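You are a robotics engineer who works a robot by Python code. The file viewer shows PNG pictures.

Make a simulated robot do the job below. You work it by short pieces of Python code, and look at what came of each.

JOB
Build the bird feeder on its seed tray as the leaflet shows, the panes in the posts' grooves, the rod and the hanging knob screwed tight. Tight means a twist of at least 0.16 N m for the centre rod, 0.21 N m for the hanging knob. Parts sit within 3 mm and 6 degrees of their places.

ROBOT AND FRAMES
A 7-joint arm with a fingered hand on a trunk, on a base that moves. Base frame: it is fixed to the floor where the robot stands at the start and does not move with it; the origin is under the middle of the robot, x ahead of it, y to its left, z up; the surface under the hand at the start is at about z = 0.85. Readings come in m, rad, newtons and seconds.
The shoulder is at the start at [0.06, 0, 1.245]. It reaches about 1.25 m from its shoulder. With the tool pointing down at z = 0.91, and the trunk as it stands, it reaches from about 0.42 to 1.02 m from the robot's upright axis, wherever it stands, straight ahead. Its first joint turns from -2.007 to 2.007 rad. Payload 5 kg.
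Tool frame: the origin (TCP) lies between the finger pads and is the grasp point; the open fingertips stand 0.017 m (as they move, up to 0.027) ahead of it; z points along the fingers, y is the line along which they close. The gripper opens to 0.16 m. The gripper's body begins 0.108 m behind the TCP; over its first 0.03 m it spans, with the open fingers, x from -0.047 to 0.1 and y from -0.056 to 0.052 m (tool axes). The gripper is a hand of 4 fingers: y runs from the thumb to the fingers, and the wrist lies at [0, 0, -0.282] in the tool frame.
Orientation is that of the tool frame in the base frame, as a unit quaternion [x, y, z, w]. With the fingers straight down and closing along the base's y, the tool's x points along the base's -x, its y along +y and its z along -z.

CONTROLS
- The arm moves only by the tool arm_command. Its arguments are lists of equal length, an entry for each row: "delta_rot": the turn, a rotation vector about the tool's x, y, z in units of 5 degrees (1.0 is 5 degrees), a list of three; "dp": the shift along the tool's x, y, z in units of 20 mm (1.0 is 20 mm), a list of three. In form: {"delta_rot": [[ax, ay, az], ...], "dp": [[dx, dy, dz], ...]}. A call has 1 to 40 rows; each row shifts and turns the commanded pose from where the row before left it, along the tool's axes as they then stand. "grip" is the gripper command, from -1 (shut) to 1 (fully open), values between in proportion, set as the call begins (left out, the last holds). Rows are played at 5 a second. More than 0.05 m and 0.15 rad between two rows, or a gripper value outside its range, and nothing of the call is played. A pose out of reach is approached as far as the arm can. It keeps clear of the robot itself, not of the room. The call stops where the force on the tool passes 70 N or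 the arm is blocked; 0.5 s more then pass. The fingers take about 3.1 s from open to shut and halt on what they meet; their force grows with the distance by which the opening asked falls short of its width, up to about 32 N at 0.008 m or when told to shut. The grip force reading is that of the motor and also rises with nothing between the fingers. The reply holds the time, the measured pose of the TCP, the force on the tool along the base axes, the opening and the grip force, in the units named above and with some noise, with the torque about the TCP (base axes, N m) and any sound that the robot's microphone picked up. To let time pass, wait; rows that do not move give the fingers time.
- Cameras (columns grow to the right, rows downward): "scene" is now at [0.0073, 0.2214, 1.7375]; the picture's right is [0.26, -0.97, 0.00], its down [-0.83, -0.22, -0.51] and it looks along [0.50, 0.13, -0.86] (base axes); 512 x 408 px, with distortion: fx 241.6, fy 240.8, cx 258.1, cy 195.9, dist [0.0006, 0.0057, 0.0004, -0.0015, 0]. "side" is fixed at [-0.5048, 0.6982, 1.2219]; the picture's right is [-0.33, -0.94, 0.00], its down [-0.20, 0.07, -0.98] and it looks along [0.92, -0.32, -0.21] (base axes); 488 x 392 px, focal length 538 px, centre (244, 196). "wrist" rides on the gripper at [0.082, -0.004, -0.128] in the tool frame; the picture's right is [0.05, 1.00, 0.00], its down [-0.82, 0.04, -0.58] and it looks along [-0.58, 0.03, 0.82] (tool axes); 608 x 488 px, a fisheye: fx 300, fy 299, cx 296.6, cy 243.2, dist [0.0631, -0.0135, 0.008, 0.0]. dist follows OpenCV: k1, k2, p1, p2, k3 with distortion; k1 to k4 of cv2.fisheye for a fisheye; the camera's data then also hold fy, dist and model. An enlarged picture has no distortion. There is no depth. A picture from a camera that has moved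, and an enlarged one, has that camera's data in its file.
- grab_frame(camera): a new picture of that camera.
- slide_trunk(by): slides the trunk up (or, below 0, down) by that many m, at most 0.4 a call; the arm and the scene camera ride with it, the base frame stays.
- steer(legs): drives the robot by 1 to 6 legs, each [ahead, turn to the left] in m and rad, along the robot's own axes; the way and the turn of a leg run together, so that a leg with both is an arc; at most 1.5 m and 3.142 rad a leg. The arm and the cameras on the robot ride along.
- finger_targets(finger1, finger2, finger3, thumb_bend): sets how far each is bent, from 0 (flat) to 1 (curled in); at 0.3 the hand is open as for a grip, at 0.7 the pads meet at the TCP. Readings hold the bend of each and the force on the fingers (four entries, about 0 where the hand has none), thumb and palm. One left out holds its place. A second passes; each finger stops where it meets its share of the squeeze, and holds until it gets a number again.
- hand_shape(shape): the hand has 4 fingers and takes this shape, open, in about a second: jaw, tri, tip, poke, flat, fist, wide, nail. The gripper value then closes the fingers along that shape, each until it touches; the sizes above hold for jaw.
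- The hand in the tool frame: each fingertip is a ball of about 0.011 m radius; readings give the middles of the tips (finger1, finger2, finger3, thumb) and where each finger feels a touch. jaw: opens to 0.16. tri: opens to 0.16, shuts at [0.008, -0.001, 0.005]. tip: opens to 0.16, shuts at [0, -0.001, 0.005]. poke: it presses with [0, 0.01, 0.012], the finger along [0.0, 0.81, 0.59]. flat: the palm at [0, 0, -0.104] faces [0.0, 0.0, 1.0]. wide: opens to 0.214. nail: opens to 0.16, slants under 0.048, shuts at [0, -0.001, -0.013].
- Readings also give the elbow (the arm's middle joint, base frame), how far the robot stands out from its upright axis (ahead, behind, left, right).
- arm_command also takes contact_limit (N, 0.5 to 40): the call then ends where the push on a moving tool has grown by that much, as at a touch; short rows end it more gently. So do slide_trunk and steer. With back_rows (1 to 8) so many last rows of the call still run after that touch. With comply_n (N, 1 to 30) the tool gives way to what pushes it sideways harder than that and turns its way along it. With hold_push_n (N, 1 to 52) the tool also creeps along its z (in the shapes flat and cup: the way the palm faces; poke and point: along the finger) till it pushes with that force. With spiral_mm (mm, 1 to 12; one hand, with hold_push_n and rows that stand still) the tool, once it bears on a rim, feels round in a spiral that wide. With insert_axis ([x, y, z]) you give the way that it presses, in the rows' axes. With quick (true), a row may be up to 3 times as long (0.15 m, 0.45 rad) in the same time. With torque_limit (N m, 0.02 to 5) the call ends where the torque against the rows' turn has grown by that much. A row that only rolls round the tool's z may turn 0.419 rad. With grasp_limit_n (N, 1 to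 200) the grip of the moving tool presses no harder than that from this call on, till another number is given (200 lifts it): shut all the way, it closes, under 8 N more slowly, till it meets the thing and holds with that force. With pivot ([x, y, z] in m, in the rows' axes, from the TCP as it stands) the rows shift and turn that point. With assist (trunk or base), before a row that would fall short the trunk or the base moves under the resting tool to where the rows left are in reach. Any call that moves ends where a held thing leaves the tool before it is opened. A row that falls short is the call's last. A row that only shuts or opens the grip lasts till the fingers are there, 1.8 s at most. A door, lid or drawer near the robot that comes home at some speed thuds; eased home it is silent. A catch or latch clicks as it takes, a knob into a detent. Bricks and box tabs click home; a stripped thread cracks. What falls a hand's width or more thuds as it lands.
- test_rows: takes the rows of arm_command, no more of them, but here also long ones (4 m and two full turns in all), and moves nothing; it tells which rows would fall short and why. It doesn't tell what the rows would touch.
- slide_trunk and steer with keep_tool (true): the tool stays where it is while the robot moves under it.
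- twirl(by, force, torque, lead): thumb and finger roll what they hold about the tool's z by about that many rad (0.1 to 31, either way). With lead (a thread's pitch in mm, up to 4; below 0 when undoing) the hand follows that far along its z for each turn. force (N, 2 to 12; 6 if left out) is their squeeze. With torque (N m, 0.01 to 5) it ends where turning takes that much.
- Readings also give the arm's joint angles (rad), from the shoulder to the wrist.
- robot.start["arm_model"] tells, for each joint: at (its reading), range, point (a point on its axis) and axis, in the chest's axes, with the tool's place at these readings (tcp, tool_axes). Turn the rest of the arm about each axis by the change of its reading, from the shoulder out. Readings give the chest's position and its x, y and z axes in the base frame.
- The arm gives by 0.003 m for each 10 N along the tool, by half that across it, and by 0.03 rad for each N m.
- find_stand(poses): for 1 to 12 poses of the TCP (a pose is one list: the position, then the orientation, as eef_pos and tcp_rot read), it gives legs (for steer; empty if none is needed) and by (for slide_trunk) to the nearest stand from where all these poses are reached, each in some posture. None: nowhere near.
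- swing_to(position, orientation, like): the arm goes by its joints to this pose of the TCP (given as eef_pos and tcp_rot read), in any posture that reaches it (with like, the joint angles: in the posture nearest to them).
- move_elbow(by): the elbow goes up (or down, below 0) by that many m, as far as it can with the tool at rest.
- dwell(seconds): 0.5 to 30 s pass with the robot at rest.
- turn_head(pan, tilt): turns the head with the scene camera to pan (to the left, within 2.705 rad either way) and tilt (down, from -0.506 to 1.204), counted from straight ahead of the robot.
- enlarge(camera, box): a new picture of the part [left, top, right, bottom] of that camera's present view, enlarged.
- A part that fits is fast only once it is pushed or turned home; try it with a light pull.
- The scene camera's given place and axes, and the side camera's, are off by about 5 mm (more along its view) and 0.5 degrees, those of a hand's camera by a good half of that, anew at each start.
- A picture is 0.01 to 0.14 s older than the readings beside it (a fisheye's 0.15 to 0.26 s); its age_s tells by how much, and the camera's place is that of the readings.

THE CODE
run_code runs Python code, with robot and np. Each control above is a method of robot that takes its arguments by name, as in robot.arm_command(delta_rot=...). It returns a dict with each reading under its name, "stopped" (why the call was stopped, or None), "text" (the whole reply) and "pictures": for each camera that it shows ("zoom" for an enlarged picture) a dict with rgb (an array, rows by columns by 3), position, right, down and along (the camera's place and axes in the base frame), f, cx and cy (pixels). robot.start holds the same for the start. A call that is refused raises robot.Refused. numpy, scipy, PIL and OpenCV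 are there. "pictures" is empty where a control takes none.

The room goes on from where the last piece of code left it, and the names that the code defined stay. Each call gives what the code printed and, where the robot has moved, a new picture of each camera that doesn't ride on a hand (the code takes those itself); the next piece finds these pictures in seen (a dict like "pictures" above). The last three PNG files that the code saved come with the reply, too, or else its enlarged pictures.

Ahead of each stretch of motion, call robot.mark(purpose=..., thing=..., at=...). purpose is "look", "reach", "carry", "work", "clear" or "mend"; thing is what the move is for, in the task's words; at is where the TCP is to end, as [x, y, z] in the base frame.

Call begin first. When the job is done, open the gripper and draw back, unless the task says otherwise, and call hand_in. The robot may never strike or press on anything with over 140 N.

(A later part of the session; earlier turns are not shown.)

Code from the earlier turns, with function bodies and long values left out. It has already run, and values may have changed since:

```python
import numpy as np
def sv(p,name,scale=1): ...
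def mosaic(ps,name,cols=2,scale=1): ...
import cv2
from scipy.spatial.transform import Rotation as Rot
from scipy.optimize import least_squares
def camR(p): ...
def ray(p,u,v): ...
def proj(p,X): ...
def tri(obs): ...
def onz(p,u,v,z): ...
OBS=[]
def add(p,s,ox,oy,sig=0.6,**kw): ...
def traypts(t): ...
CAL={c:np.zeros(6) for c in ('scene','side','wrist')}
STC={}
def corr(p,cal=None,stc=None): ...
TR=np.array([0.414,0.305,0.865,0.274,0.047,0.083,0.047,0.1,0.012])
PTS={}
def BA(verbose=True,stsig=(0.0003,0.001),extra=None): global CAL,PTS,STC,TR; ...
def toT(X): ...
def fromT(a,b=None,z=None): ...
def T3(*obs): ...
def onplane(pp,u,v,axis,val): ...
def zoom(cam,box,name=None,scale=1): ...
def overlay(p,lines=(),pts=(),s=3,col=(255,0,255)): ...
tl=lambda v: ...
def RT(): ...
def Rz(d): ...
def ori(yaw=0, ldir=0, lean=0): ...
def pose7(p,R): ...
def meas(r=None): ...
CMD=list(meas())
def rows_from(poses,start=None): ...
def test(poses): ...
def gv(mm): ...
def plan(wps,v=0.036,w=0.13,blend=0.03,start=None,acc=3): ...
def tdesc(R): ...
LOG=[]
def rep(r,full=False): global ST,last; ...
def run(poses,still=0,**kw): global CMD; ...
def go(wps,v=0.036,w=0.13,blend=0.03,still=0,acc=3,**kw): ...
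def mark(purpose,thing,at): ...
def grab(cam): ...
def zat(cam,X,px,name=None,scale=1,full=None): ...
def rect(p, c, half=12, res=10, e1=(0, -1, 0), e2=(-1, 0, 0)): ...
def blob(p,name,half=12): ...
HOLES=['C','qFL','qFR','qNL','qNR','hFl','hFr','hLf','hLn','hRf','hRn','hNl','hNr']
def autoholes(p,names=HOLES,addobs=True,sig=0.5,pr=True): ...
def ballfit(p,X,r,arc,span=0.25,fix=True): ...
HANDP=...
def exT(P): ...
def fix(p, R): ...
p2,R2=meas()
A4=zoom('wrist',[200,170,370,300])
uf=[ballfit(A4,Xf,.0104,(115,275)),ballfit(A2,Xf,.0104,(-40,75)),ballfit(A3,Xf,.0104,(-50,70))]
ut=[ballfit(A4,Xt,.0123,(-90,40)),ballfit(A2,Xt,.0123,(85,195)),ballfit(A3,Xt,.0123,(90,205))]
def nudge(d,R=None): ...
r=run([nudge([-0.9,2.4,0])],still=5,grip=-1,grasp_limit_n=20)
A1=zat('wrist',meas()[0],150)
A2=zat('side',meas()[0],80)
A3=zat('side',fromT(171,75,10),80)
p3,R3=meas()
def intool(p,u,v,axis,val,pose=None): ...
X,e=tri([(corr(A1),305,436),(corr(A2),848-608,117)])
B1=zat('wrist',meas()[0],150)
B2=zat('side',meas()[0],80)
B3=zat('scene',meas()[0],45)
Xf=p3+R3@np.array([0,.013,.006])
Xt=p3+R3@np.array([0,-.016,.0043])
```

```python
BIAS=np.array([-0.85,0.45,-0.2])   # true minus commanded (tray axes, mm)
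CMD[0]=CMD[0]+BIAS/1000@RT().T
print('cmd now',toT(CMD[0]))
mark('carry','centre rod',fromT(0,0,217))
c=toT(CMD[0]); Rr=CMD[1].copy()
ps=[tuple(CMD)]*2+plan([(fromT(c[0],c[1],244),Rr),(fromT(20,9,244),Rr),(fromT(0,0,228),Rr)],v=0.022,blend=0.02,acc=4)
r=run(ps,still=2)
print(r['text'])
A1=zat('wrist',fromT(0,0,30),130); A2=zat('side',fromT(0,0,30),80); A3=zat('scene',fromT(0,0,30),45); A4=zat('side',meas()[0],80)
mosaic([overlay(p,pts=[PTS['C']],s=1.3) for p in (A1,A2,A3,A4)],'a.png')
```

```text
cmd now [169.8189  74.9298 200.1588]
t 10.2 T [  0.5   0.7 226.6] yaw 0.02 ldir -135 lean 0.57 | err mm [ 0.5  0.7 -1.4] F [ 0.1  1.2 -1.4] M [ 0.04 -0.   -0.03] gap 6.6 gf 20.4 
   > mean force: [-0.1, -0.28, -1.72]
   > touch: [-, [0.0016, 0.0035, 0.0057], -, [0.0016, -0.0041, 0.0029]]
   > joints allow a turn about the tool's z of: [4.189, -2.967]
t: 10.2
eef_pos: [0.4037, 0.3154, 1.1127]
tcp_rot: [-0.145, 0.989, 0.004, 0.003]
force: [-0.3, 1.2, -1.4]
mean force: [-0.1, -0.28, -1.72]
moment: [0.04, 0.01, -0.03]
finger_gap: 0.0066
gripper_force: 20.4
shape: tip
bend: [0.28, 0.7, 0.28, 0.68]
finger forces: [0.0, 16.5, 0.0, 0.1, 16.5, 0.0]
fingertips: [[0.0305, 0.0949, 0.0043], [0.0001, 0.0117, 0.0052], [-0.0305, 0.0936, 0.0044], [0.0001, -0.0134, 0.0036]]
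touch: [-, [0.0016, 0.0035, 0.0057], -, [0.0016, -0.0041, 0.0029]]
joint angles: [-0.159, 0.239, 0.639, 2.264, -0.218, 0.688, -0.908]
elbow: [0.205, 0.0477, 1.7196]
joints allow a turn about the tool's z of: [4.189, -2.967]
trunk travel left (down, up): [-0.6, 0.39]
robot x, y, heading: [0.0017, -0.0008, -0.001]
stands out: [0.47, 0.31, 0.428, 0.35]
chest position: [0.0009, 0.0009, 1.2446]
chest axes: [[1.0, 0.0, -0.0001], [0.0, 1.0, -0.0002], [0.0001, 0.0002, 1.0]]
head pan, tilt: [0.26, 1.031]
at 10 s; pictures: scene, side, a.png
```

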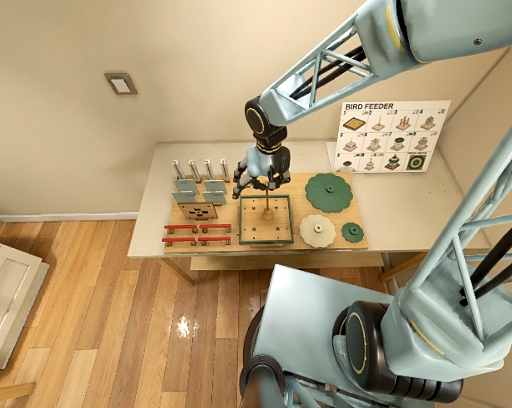

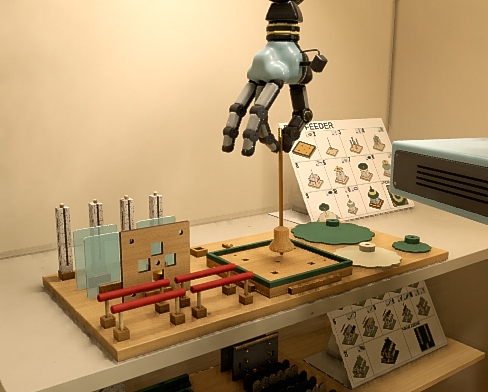

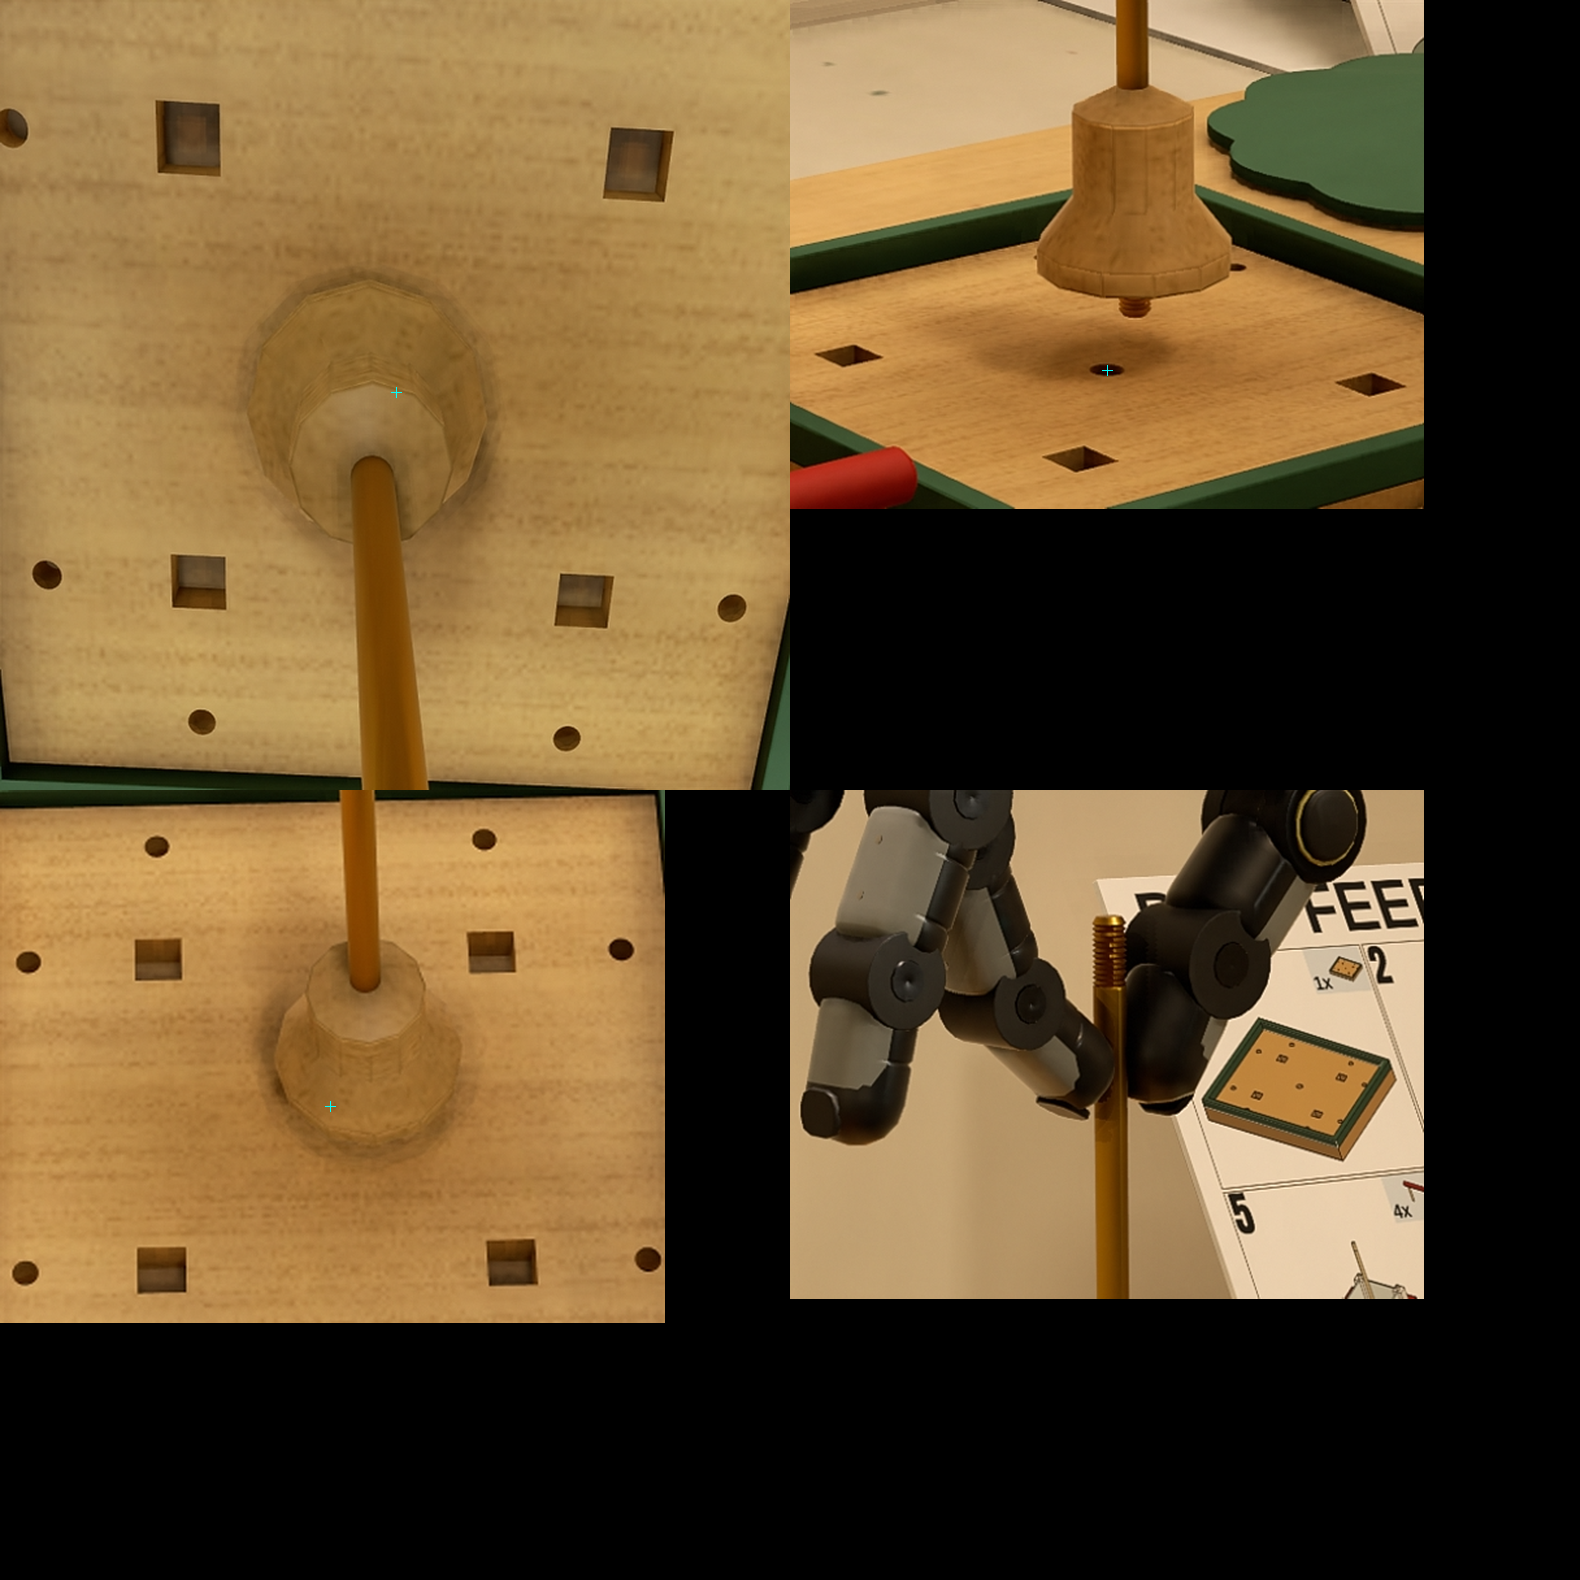

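```python
CAMOFF=None
def corr(p,cal=None,stc=None):
    cal=CAL if cal is None else cal; stc=STC if stc is None else stc
    if p.get('corr'): return p
    c=cal[p['cam']]; R=p.get('_R')
    if R is None: R=p['_R']=camR(p)
    pos=p['position']+R@c[:3]; R2=R@Rot.from_rotvec(c[3:]).as_matrix()
    s=stc.get((p['cam'],p['st']))
    if s is not None:
        D=Rot.from_rotvec(s[3:]).as_matrix(); piv=STP[p['st']] if p['cam']=='wrist' else pos
        pos=piv+D@(pos-piv)+s[:3]; R2=D@R2
    q=dict(p); q.update(position=pos,right=R2[:,0],down=R2[:,1],along=R2[:,2],corr=True,_R=R2); return q
class _STP:
    def __getitem__(s,i): return np.array(robot.start['eef_pos'] if i==0 else LOG[i-1]['eef_pos'])
STP=_STP()
def proj(p,X):
    X=np.atleast_2d(X); R=p.get('_R'); R=camR(p) if R is None else R; c=(X-p['position'])@R
    x=c[:,0]/c[:,2]; y=c[:,1]/c[:,2]; m=p.get('model')
    if m=='fisheye':
        r=np.hypot(c[:,0],c[:,1]); th=np.arctan2(r,c[:,2]); k=p['dist']
        td=th*(1+k[0]*th**2+k[1]*th**4+k[2]*th**6+k[3]*th**8); x=c[:,0]/r*td; y=c[:,1]/r*td
    elif m=='radial':
        k1,k2,p1,p2,k3=p['dist']; r2=x*x+y*y; s=1+k1*r2+k2*r2**2+k3*r2**3
        x,y=x*s+2*p1*x*y+p2*(r2+2*x*x),y*s+p1*(r2+2*y*y)+2*p2*x*y
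    return np.c_[p['cx']+p['f']*x,p['cy']+p.get('fy',p['f'])*y]
HANDST={'tipf1':2,'tipt1':2,'tipf2':3,'tipt2':3}
SIGST={'wrist':np.r_[[.0005]*3,[.002]*3],'scene':np.r_[[.0004]*3,[.0005]*3]}
def BA(verbose=True):
    global TR,PTS,CAL,STC
    from scipy.sparse import lil_matrix
    tn=set(traypts(TR)); free=sorted({o[0] for o in OBS}-tn)
    x0=[PTS[k] if k in PTS else tri([(corr(o[1]),o[2],o[3]) for o in OBS if o[0]==k])[0] for k in free]
    sts=sorted({(o[1]['cam'],o[1]['st']) for o in OBS if o[1]['cam']!='side'})
    x0=np.r_[TR,CAL['scene'],CAL['side'],CAL['wrist'],np.ravel(x0),np.ravel([STC.get(s,np.zeros(6)) for s in sts])]
    pics={id(o[1]):o[1] for o in OBS}; grp={i:[o for o in OBS if id(o[1])==i] for i in pics}
    arr={i:(np.array([o[2:4] for o in g]),np.array([o[4] for o in g])[:,None]) for i,g in grp.items()}
    def un(x):
        P=traypts(x[:9]); P.update({k:x[27+3*i:30+3*i] for i,k in enumerate(free)}); n=27+3*len(free)
        return P,{'scene':x[9:15],'side':x[15:21],'wrist':x[21:27]},{s:x[n+6*i:n+6*i+6] for i,s in enumerate(sts)}
    def res(x):
        P,cal,stc=un(x); r=[]
        for i,p in pics.items():
            uv=proj(corr(p,cal,stc),np.array([P[o[0]] for o in grp[i]])); r.append(((uv-arr[i][0])/arr[i][1]).ravel())
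        r+= [cal['scene']/np.r_[.004,.004,.007,[.008]*3],cal['side']/np.r_[.004,.004,.007,[.008]*3],cal['wrist']/np.r_[.002,.002,.004,[.004]*3]]
        for s in sts: r.append(stc[s]/SIGST[s[0]])
        for k,(p,R,v,s) in HANDP.items():
            c=stc[('wrist',HANDST[k])]; r.append(((P[k]-p-c[:3])@Rot.from_rotvec(c[3:]).as_matrix()@R-v)/s)
        r.append([(x[4]-.045)/.0001,(x[5]-.08)/.0002,(x[6]-.045)/.0001])
        return np.concatenate(r)
    s=least_squares(res,x0,x_scale=1e-3,loss='soft_l1',f_scale=2.5,max_nfev=12)
    PTS,CAL,STC=un(s.x); TR=s.x[:9]
    sd=np.sqrt(np.diag(np.linalg.inv(s.jac.T@s.jac)))
    if verbose:
        print('cost',s.cost,'n',len(s.fun)); print('tray',TR,'sd',sd[:4])
        for i,c in enumerate(('scene','side','wrist')): print(c,CAL[c],sd[9+6*i:15+6*i])
        j=0
        for i in pics:
            for o in grp[i]:
                if np.hypot(*s.fun[j:j+2])>3.5: print('outlier',o[0],o[1]['cam'],o[1]['st'],s.fun[j:j+2]*o[4])
                j+=2
autoholes(A1,['qFL','qFR','qNL','qNR','hFl','hFr','hLf','hRf']); autoholes(A3,['qFL','qFR','qNL','qNR','hFl','hFr','hLf','hRf','hLn']); autoholes(A2,['C','qFL','qNL','qNR'])
import time; t0=time.time(); oldT=TR.copy(); BA(); print(time.time()-t0)
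for k,v in STC.items(): print(k,(v[:3]@RT()*1000).round(2),(v[3:]@RT()*1000).round(2))
# general edge fitter: model(x,campos)-> list of (A,B) segments in the tray frame (mm)
def tT(X): return TR[:3]+np.asarray(X)/1000@RT().T
def edgefit(model,x0,pics,sig=None,search=(12,6,3,2),n=14,mask=None,pr=True,minstr=4):
    x=np.array(x0,float); x0=x.copy(); Q=[corr(p) for p in pics]; cp=[toT(q['position']) for q in Q]
    G=[cv2.GaussianBlur(p['rgb'].astype('f'),(0,0),0.7) for p in pics]; ts=(np.arange(n)+.5)/n
    def pts(x,k):
        S=model(x,cp[k],k)
        if not len(S): return np.zeros((0,2)),np.zeros((0,2))
        S=np.array(S); X=S[:,None,0]+ts[None,:,None]*(S[:,None,1]-S[:,None,0]); d=(S[:,1]-S[:,0]); d/=np.linalg.norm(d,axis=1)[:,None]
        u=proj(Q[k],tT(X.reshape(-1,3))); u2=proj(Q[k],tT((X+d[:,None]*.2).reshape(-1,3))); t=u2-u; t/=np.linalg.norm(t,axis=1)[:,None]+1e-12
        return u,np.c_[-t[:,1],t[:,0]]
    for L in search:
        M=[]
        for k in range(len(pics)):
            u,nn=pts(x,k); H,W=G[k].shape[:2]; o=np.arange(-L,L+.01,.25)
            if not len(u): M.append((np.zeros(0,bool),u,nn)); continue
            s=u[:,None]+o[None,:,None]*nn[:,None]-.5; tt=np.c_[nn[:,1],-nn[:,0]]
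            v=sum(cv2.remap(G[k],(s[...,0]+e*tt[:,None,0]).astype('f'),(s[...,1]+e*tt[:,None,1]).astype('f'),cv2.INTER_LINEAR) for e in (-3,-1.5,0,1.5,3))/5
            g=np.linalg.norm(v[:,4:]-v[:,:-4],axis=2); oo=o[2:-2]; gw=g*np.exp(-.5*(oo/L)**2); j=gw.argmax(1); st=g[np.arange(len(j)),j]
            off=np.array([ (lambda w,a:(w*a).sum()/max(w.sum(),1e-9))(np.maximum(g[i,max(0,jj-4):jj+5]-.6*g[i,jj],0),oo[max(0,jj-4):jj+5]) for i,jj in enumerate(j)])
            ok=(st>minstr)&(u[:,0]>L)&(u[:,0]<W-L)&(u[:,1]>L)&(u[:,1]<H-L)&(j>0)&(j<len(oo)-1)
            M.append((ok,u+off[:,None]*nn,nn))
        def res(x):
            r=[((pts(x,k)[0]-m[1])*m[2]).sum(1)[m[0]] for k,m in enumerate(M)]
            if sig is not None: r.append((x-x0)/np.array(sig))
            return np.concatenate(r)
        s=least_squares(res,x,loss='cauchy',f_scale=max(.7,L/6)); x=s.x
    sd=np.sqrt(np.diag(np.linalg.pinv(s.jac.T@s.jac)))
    if pr: print('fit',x.round(2),'sd',sd.round(2),'n',[int(m[0].sum()) for m in M],'med px %.2f'%np.median(abs(s.fun)))
    return x
def show(model,x,pics,name='a.png',s=1.25,pts=(),cols=2):
    mosaic([overlay(p,[tT(np.array(S)) for S in model(np.array(x,float),toT(corr(p)['position']),k)],pts=[tT(q) for q in pts],s=s) for k,p in enumerate(pics)],name,cols=cols)
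def cyl(A,B,r,cam):
    A=np.array(A,float);B=np.array(B,float); d=(B-A)/np.linalg.norm(B-A); v=cam-A; v-=d*(v@d); D=np.linalg.norm(v); v/=D; n=np.cross(d,v); c=r/D; s=np.sqrt(1-c*c)
    return [(A+r*(c*v+e*s*n),B+r*(c*v+e*s*n)) for e in (1,-1)]
def rodm(x,cam,k):  # a,b at z=20 and a,b at z=220, radius
    f=lambda z:np.array([x[0]+(x[2]-x[0])*(z-20)/200,x[1]+(x[3]-x[1])*(z-20)/200,z])
    return cyl(f(75),f(135),x[4],cam)+cyl(f(135),f(200),x[4],cam)
A5=zat('side',fromT(0,0,140),110); A6=zat('scene',fromT(0,0,130),45); A7=zat('wrist',fromT(0,0,160),150)
pics=[A1,A5,A6,A7]
xr=edgefit(rodm,[1,-7,0,0,4],pics); show(rodm,xr,pics)
print('stub end',onplane((A2,1.3,790,0),1134,316,0,xr[0]),'cone bottom',onplane((A2,1.3,790,0),1134,297,0,xr[0]-20),'top',onplane((A4,1.3,790,790),1108,916,0,xr[2]))
```

```text
qFL [-0.81  1.08] (np.float64(12.6), np.float64(12.7)); qFR [-0.71  1.39] (np.float64(12.6), np.float64(12.6)); qNL [-0.56  1.01] (np.float64(12.6), np.float64(12.5)); qNR [-0.49  1.32] (np.float64(12.6), np.float64(12.6)); hFl [-1.01  1.13] (np.float64(6.7), np.float64(6.7)); hFr [-0.87  1.41] (np.float64(6.7), np.float64(6.7)); hLf [-0.89  0.95] (np.float64(6.7), np.float64(6.6)); hRf [-0.71  1.5 ] (np.float64(6.8), np.float64(6.8)); 
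qFL [-0.18 -0.11] (np.float64(12.7), np.float64(12.7)); qFR [-0.08 -0.16] (np.float64(12.8), np.float64(12.7)); qNL [-0.29 -0.09] (np.float64(12.8), np.float64(12.7)); qNR [-0.31 -0.2 ] (np.float64(12.8), np.float64(12.8)); hFl [-0.12 -0.04] (np.float64(6.9), np.float64(6.9)); hFr [-0.11 -0.2 ] (np.float64(6.7), np.float64(6.9)); hLf [-0.14 -0.02] (np.float64(6.7), np.float64(6.8)); hRf [-0.16 -0.21] (np.float64(7.0), np.float64(6.9)); hLn [-0.23 -0.01] (np.float64(6.8), np.float64(6.7)); 
C [ 0.37 -0.18] (np.float64(8.9), np.float64(9.0)); qFL [ 0.08 -0.11] (np.float64(12.8), np.float64(12.7)); qNL [ 0.33 -0.26] (np.float64(12.9), np.float64(12.7)); qNR [ 0.41 -0.28] (np.float64(12.8), np.float64(12.8)); 
cost 35.64890697826382 n 369
tray [0.4032 0.3144 0.8857 0.2896 0.045  0.08   0.045  0.0998 0.0098] sd [0.0005 0.0006 0.0006 0.0022]
scene [-0.004  -0.0016  0.0031 -0.0033 -0.0139 -0.0042] [0.0018 0.0015 0.0012 0.0016 0.0019 0.002 ]
side [-0.0058  0.0003 -0.0048  0.0035  0.0005 -0.0046] [0.0023 0.001  0.0015 0.0009 0.0022 0.0009]
wrist [-0.0019 -0.0025 -0.0019  0.0008 -0.0005 -0.0006] [0.0005 0.0004 0.0006 0.0016 0.0017 0.0021]
1.6815285682678223
('scene', 0) [-0.02 -0.06  0.21] [-0.08 -0.11 -0.06]
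('scene', 2) [-0.01  0.06  0.01] [ 0.05 -0.    0.05]
('scene', 3) [-0.07  0.01 -0.06] [0.   0.13 0.02]
('scene', 5) [ 0.12  0.03 -0.16] [ 0.05 -0.    0.02]
('wrist', 0) [-0.12  0.1  -0.23] [ 0.43 -0.14  0.28]
('wrist', 2) [ 0.13  0.78 -0.09] [0.58 0.47 0.52]
('wrist', 3) [-0.07 -0.38 -0.2 ] [ 0.24 -0.18 -0.08]
('wrist', 5) [ 0.02 -0.59  0.57] [-1.26 -0.44 -0.87]
fit [-1.   -7.35  0.01 -0.83  3.83] sd [0.3  0.07 0.22 0.05 0.02] n [52, 56, 24, 56] med px 0.17
stub end [-1.  -7.2 12.8] cone bottom [-21.    9.8  26. ] top [  0.    1.  256.6]
at 10 s; pictures: a.png
```

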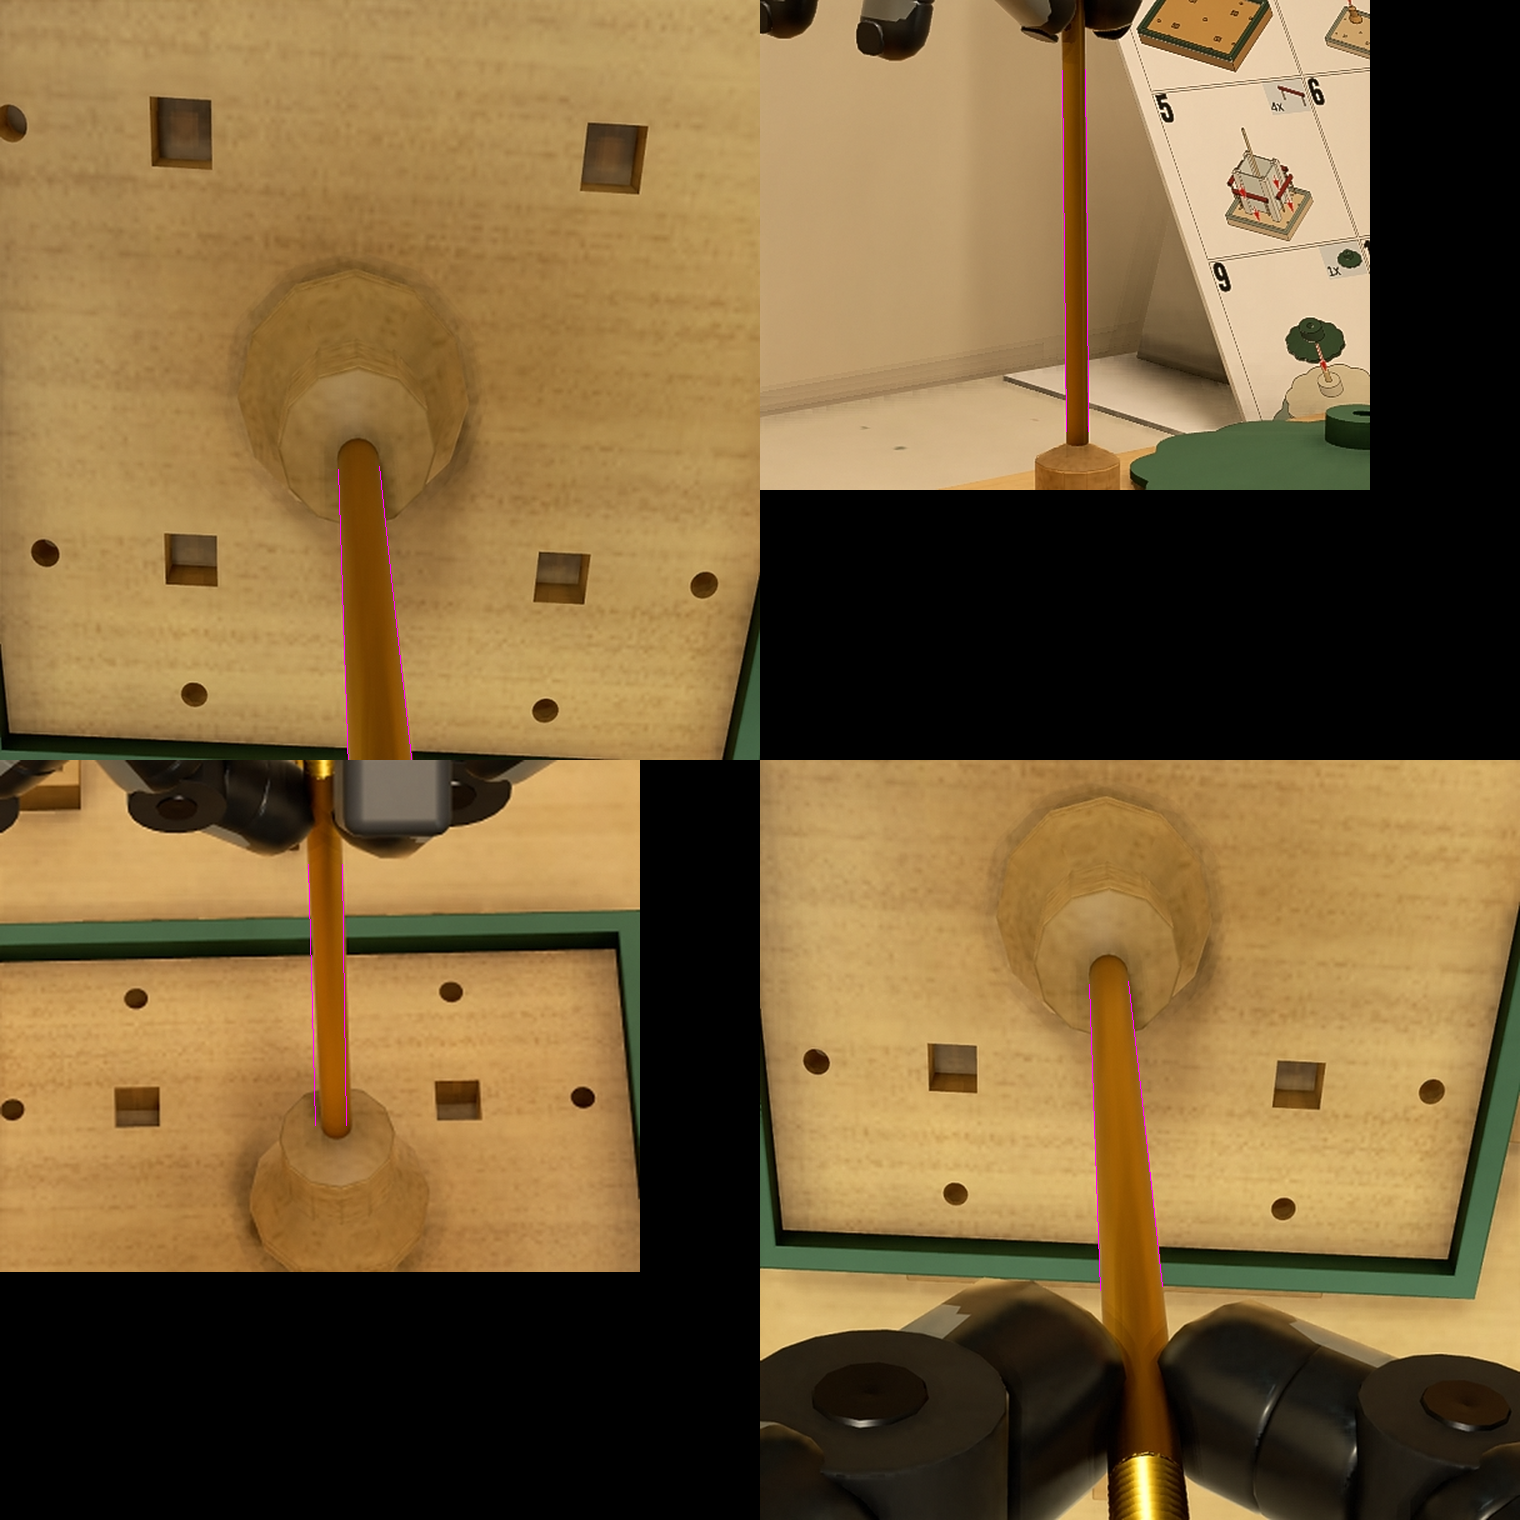

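```python
def xform(pnow,Drot,ptarget,base=None):
    # rigid move (tray frame): part point pnow -> ptarget, part turned by Drot
    p,R=base or CMD; D=RT()@Drot@RT().T
    return tT(ptarget)+D@(p-tT(pnow)), D@R
def rot2(u,v):
    u=np.array(u,float)/np.linalg.norm(u); v=np.array(v,float)/np.linalg.norm(v); c=np.cross(u,v); s=np.linalg.norm(c)
    return Rot.from_rotvec(c/max(s,1e-12)*np.arctan2(s,u@v)).as_matrix()
D=rot2([xr[2]-xr[0],xr[3]-xr[1],200],[0,0,1])
r=go([xform([xr[0]-.03,xr[1]-.23,13],D,[0,0,3])],v=0.005,w=0.015,still=2)
def rodlook():
    global A1,A2,A5,A6,A7,xr
    fw,fs,fd=grab('wrist'),grab('scene'),grab('side')
    A7=zat('wrist',fromT(0,0,130),150,full=fw); A2=zat('side',fromT(0,0,20),80,full=fd); A5=zat('side',fromT(0,0,130),110,full=fd); A6=zat('scene',fromT(0,0,90),50,full=fs)
    resect([A7]); resect([A6])
def resect(pics,names=HOLES,pr=True,sig=None):
    key=(pics[0]['cam'],pics[0]['st']); ob=[]
    for it in range(2):
        ob=[]
        for p in pics:
            for n in names:
                b=blob(p,n)
                if b is None: continue
                want=12.7 if n[0]=='q' else 8.7 if n=='C' else 6.8
                if max(abs(b[2][0]-want),abs(b[2][1]-want))<0.5: ob.append((n,p,b[0][0],b[0][1],0.5))
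        if not ob: print('no holes'); return
        def res(x): return np.r_[np.concatenate([(proj(corr(o[1],stc={key:x}),PTS[o[0]])[0]-o[2:4])/o[4] for o in ob]),x/(SIGST[key[0]] if sig is None else sig)]
        s=least_squares(res,np.zeros(6),x_scale=1e-3,loss='soft_l1',f_scale=2); STC[key]=s.x
    if pr: print('resect',key,[o[0] for o in ob],(s.x[:3]@RT()*1000).round(2),(s.x[3:]@RT()*1000).round(2),'rms px %.2f'%(np.sqrt(np.mean(s.fun[:-6]**2))*.5))
    return ob
rodlook()
pics=[A7,A5,A6]; xr=edgefit(rodm,[0,0,0,0,3.85],pics); show(rodm,xr,pics+[A2],pts=[[0,0,0]])
```

```text
t 11.7 T [  0.5   0.6 218.1] yaw 0.09 ldir -110 lean 2.34 | err mm [ 0.2 -0.1 -0.5] F [-0.5  0.6 -1.6] M [-0.02 -0.    0.01] gap 6.6 gf 19.9 
   > mean force: [-0.03, -0.1, -0.92]
   > touch: [-, [0.0011, 0.0027, 0.005], -, [0.0009, -0.0037, 0.0031]]
   > joints allow a turn about the tool's z of: [4.538, -2.967]
resect ('wrist', 6) ['qFL', 'qFR', 'hFl', 'hFr', 'hLf', 'hRf'] [ 0.27  0.15 -0.37] [ 0.29 -0.62  0.48] rms px 0.11
resect ('scene', 6) ['qFL', 'qFR', 'hFl', 'hFr', 'hLf', 'hRf'] [-0.08 -0.05  0.08] [-0.08  0.03 -0.03] rms px 0.13
fit [-3.   -2.02  0.08 -0.05  3.8 ] sd [0.29 0.1  0.22 0.07 0.03] n [56, 56, 27] med px 0.17
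at 12 s; pictures: scene, side, a.png
```

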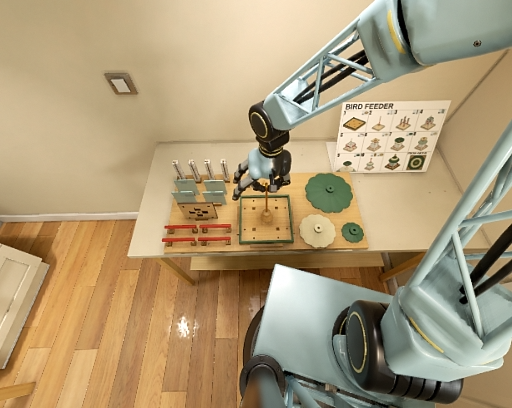

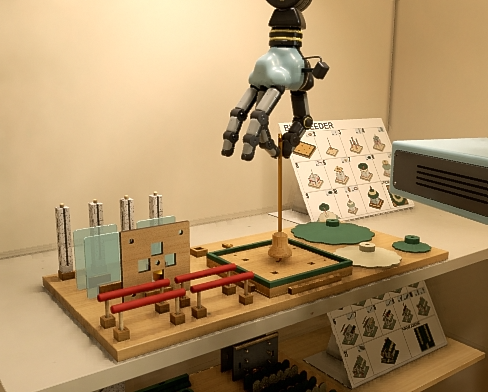

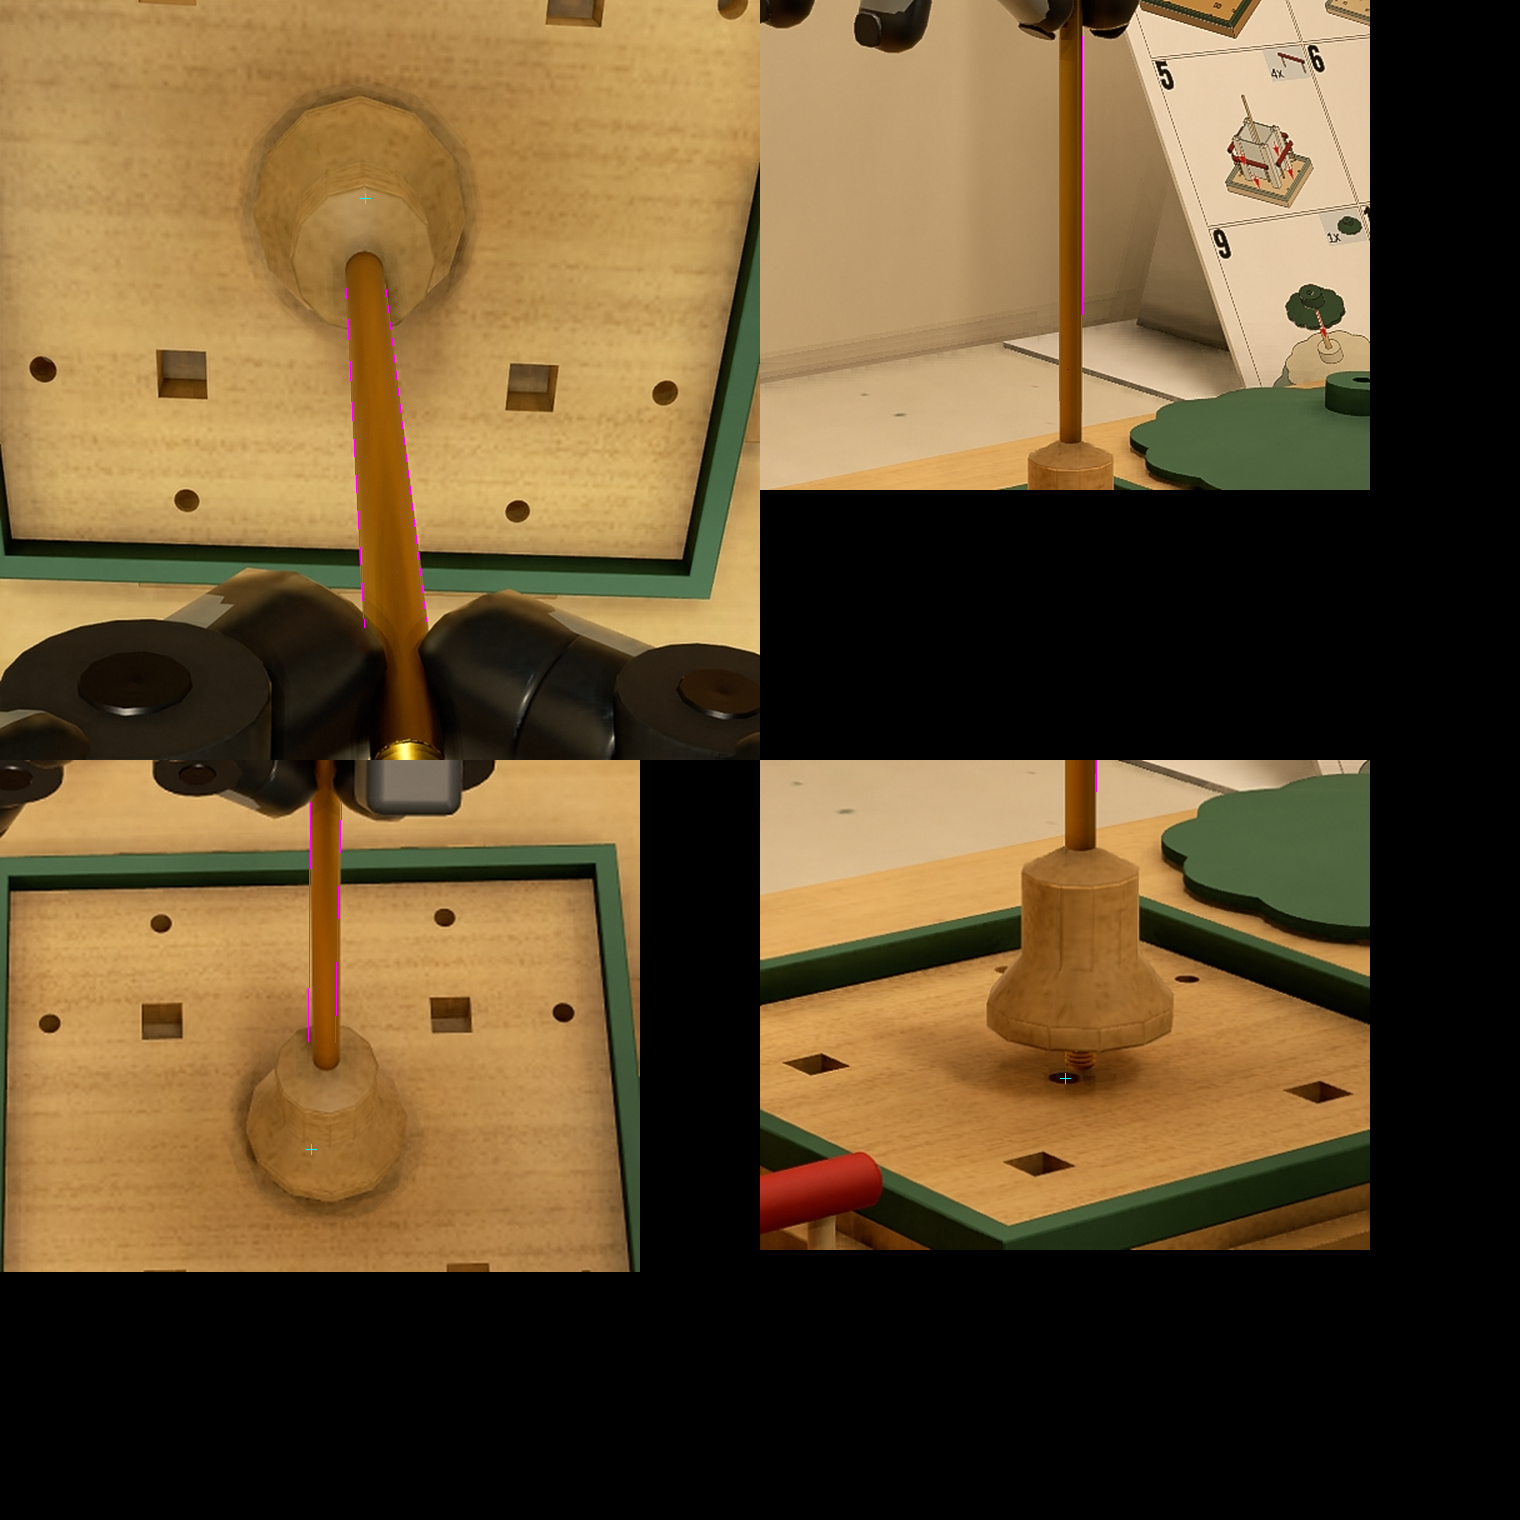

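```python
for i in range(2):
    rep(robot.dwell(seconds=0.6)); rodlook(); pics=[A7,A5,A6]; xr=edgefit(rodm,xr,pics)
show(rodm,xr,pics+[A2],pts=[[0,0,0]],s=1)
```

```text
t 12.3 T [  0.7   0.7 218.2] yaw 0.09 ldir -113 lean 2.25 | err mm [ 0.5 -0.  -0.4] F [-0.4 -0.4 -1.3] M [-0.01 -0.01 -0.01] gap 6.6 gf 20.1 
   > mean force: [0.22, -0.15, -1.68]
   > touch: [-, [0.0006, 0.0028, 0.0049], -, [0.0016, -0.0035, 0.0044]]
resect ('wrist', 7) ['qFL', 'qFR', 'hFl', 'hFr', 'hLf', 'hRf'] [ 0.34  0.23 -0.28] [ 0.57 -0.93  0.53] rms px 0.10
resect ('scene', 7) ['qFL', 'qFR', 'hFl', 'hFr', 'hLf', 'hRf'] [-0.07 -0.05  0.1 ] [-0.08  0.01 -0.04] rms px 0.15
fit [-1.2  -1.71  0.1  -0.12  3.82] sd [0.3  0.1  0.22 0.07 0.03] n [56, 56, 33] med px 0.20
t 12.9 T [  0.7   0.6 218.2] yaw 0.09 ldir -113 lean 2.25 | err mm [ 0.4 -0.1 -0.4] F [ 0.   0.  -1.6] M [ 0.04 -0.04  0.  ] gap 6.6 gf 20.3 
   > mean force: [0.34, -0.01, -1.03]
   > touch: [-, [0.0012, 0.0032, 0.0049], -, [0.0005, -0.0035, 0.0026]]
resect ('wrist', 8) ['qFL', 'qFR', 'hFl', 'hFr', 'hLf', 'hRf'] [ 0.37  0.24 -0.28] [ 0.56 -1.    0.49] rms px 0.11
resect ('scene', 8) ['qFL', 'qFR', 'hFl', 'hFr', 'hLf', 'hRf'] [-0.08 -0.05  0.09] [-0.07  0.03 -0.04] rms px 0.14
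fit [ 0.52 -2.32  0.05  0.02  3.83] sd [0.31 0.1  0.22 0.08 0.03] n [56, 56, 56] med px 0.19
at 13 s; pictures: scene, side, a.png
```

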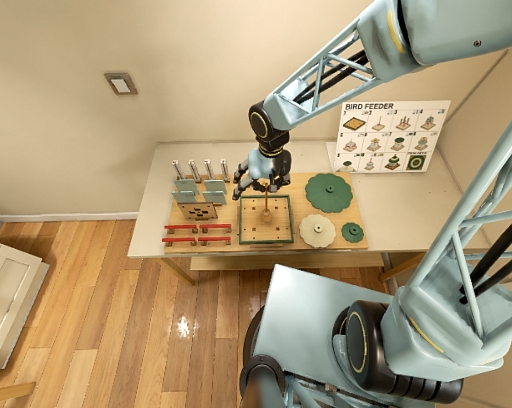

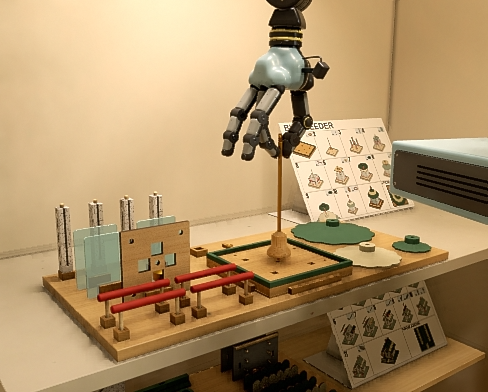

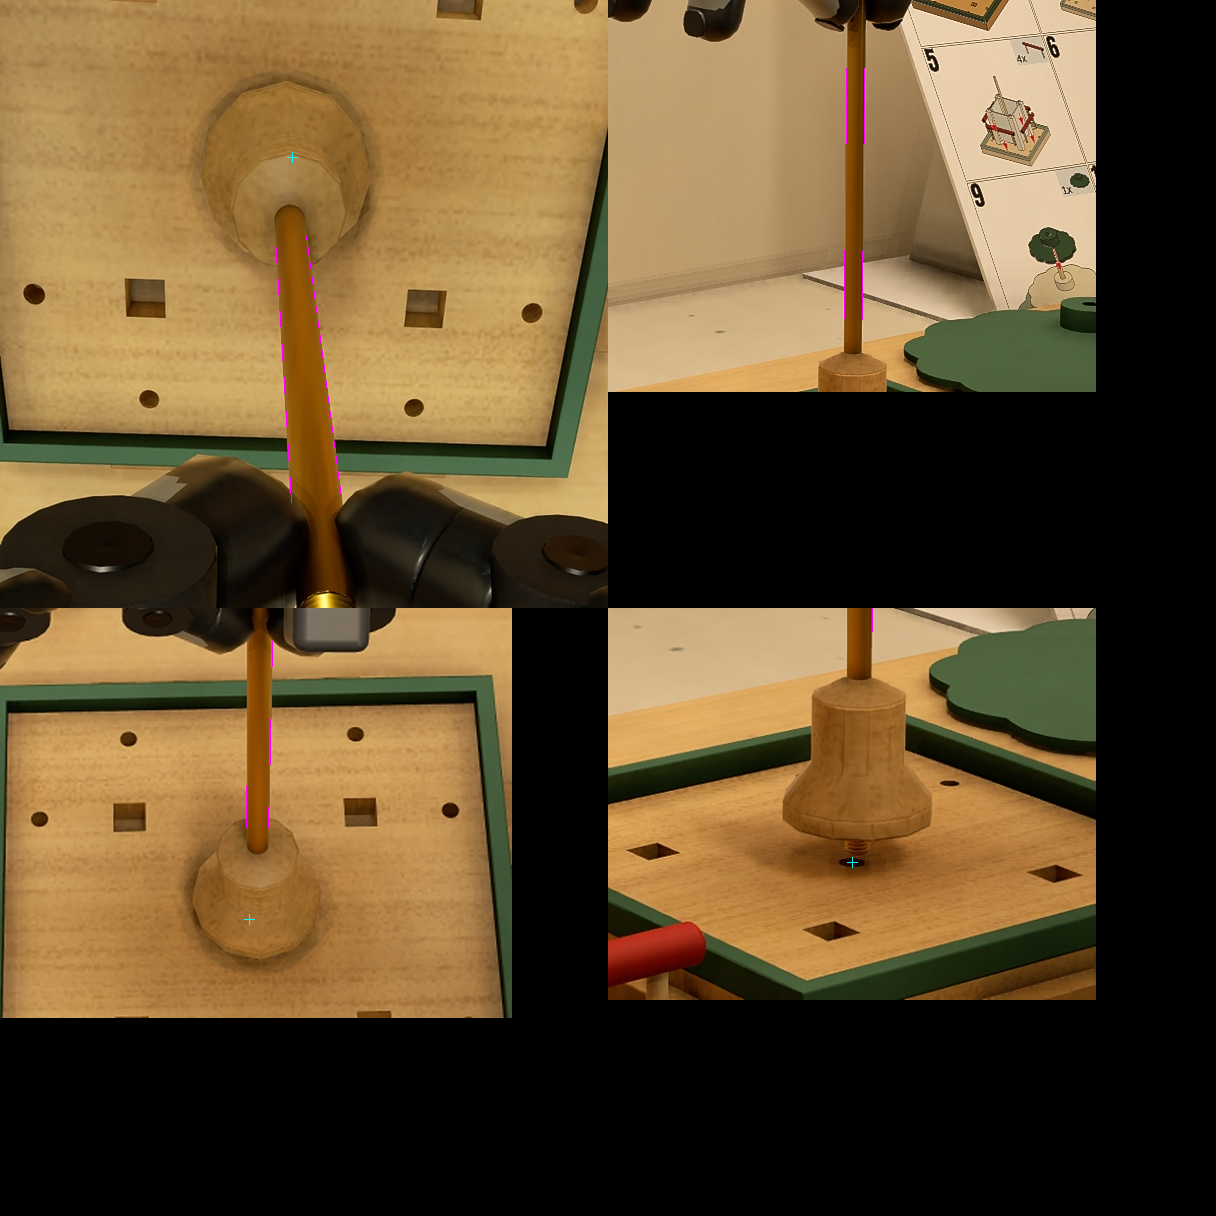

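```python
print('stub end',onplane((A2,1,608,608),857,855,0,0.5))
mark('carry','centre rod',fromT(0,2,212))
p0_,R0_=CMD[0].copy(),CMD[1].copy()
st=lambda d:(p0_+np.array(d)/1000@RT().T,R0_)
r=run([st([.1,.6,-.3]),st([.3,1.4,-.8]),st([.5,2,-1.4]),st([.5,2.2,-2]),st([.5,2.2,-2.6]),st([.5,2.2,-3.2]),st([.5,2.2,-3.8]),st([.5,2.2,-4.4]),st([.5,2.2,-5])],still=2)
rodlook(); pics=[A7,A5,A6]; xr=edgefit(rodm,[0,0,0,2,3.85],pics); A8=zat('side',fromT(0,0,5),50); show(rodm,xr,[A7,A8],pts=[[0,0,0]],s=1.3)
```

```text
stub end [ 0.5 -2.3  1.9]
t 15.2 T [  1.7   4.1 215.2] yaw 0.09 ldir -113 lean 2.25 | err mm [0.9 1.3 1.6] F [-0.9 -0.8  3.6] M [0.   0.01 0.03] gap 6.5 gf 20.2 
   > mean force: [0.15, 0.19, 3.3]
   > touch: [-, [0.0003, 0.0036, 0.0054], -, [0.0011, -0.0039, 0.0032]]
   > joints allow a turn about the tool's z of: [4.538, -2.967]
resect ('wrist', 9) ['qFL', 'qFR', 'hFl', 'hFr', 'hLf', 'hRf'] [ 0.78 -0.2   0.08] [-0.79 -2.43  0.18] rms px 0.07
resect ('scene', 9) ['qFL', 'qFR', 'hFl', 'hFr', 'hLf', 'hRf'] [-0.06 -0.03  0.1 ] [-0.06 -0.   -0.02] rms px 0.15
fit [1.42 0.04 0.26 3.07 3.83] sd [0.31 0.1  0.23 0.07 0.03] n [55, 56, 56] med px 0.24
at 15 s; pictures: scene, side, a.png
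```

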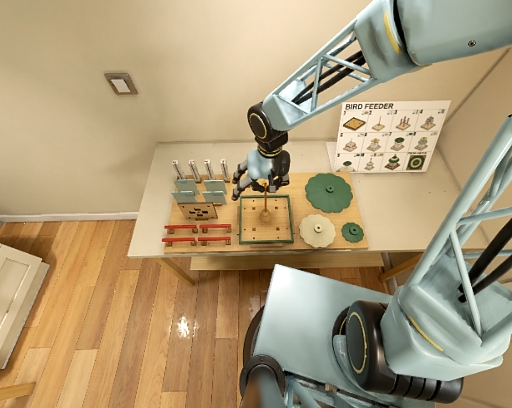

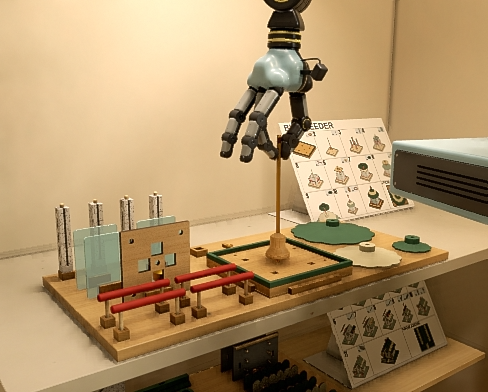

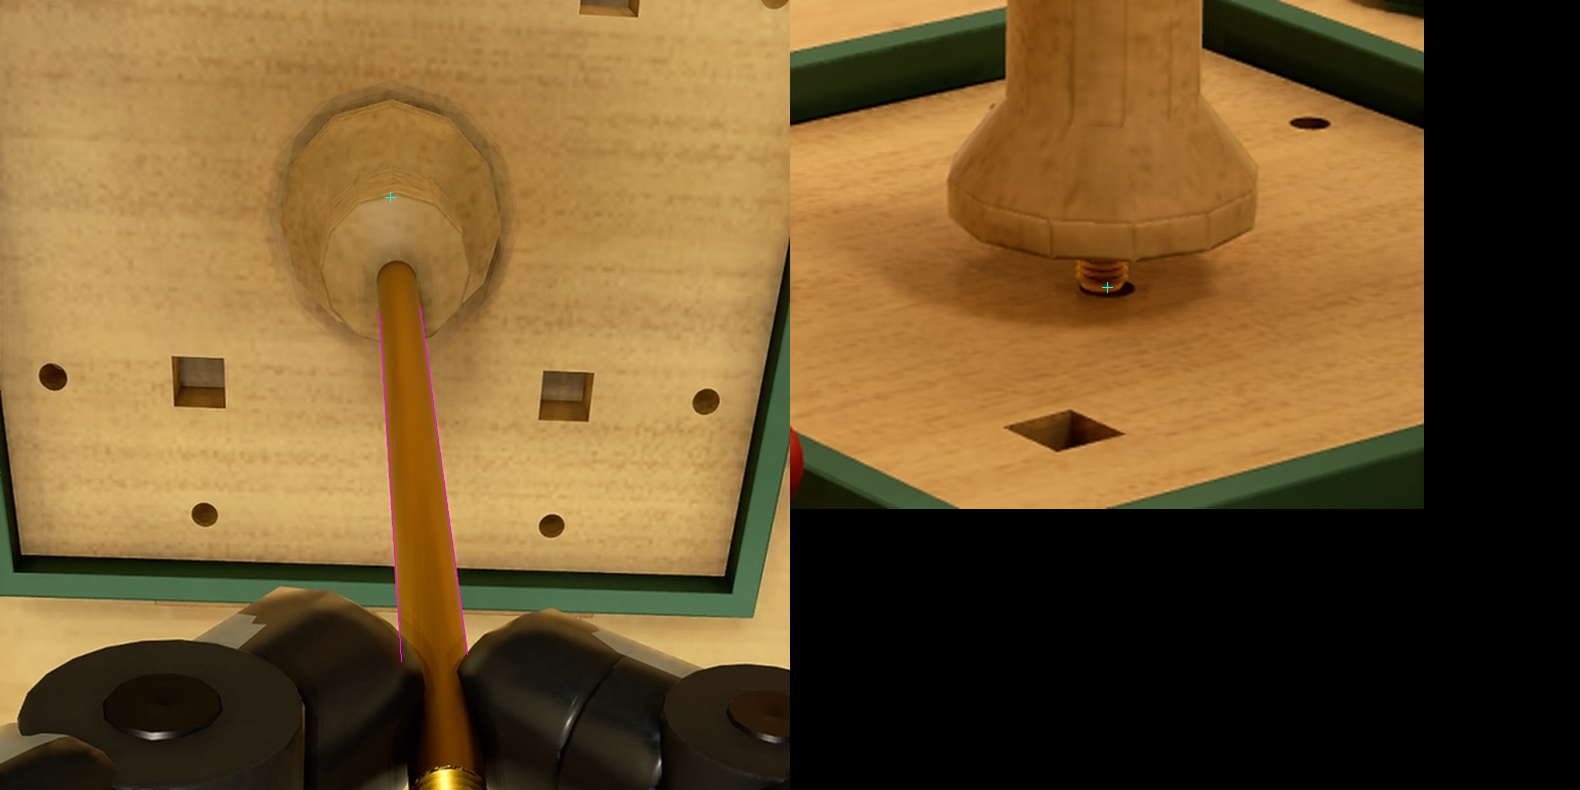

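```python
p0_,R0_=CMD[0].copy(),CMD[1].copy()
r=run([st([-.2,0,1.2]),st([-.3,0,2.2]),st([-.3,0,2.2]),st([-.3,0,1.6]),st([-.3,0,.8]),st([-.3,0,0]),st([-.3,0,-.8])],still=2)
rodlook(); pics=[A7,A5,A6]; xr=edgefit(rodm,[0,0,0,2,3.85],pics); A8=zat('side',fromT(0,0,5),50); show(rodm,xr,[A7,A8],pts=[[0,0,0]],s=1.3)
```

```text
t 17.1 T [  1.4   4.4 214.8] yaw 0.09 ldir -113 lean 2.25 | err mm [1.  1.5 2. ] F [ 0.1 -0.2  5.7] M [ 0.01 -0.    0.01] gap 6.6 gf 20.3 
   > mean force: [-0.37, -0.42, 5.98]
   > touch: [-, [0.0009, 0.0035, 0.0047], -, [0.0009, -0.004, 0.0037]]
   > joints allow a turn about the tool's z of: [4.538, -2.967]
resect ('wrist', 10) ['qFL', 'qFR', 'hFl', 'hFr', 'hLf', 'hRf'] [ 0.71 -0.15  0.3 ] [-0.66 -2.55  0.26] rms px 0.05
resect ('scene', 10) ['qFL', 'qFR', 'hFl', 'hFr', 'hLf', 'hRf'] [-0.08 -0.02  0.09] [-0.04  0.03 -0.02] rms px 0.16
fit [ 1.57 -0.39 -0.09  3.42  3.83] sd [0.31 0.1  0.24 0.08 0.03] n [55, 56, 56] med px 0.28
at 17 s; pictures: scene, side, a.png
```

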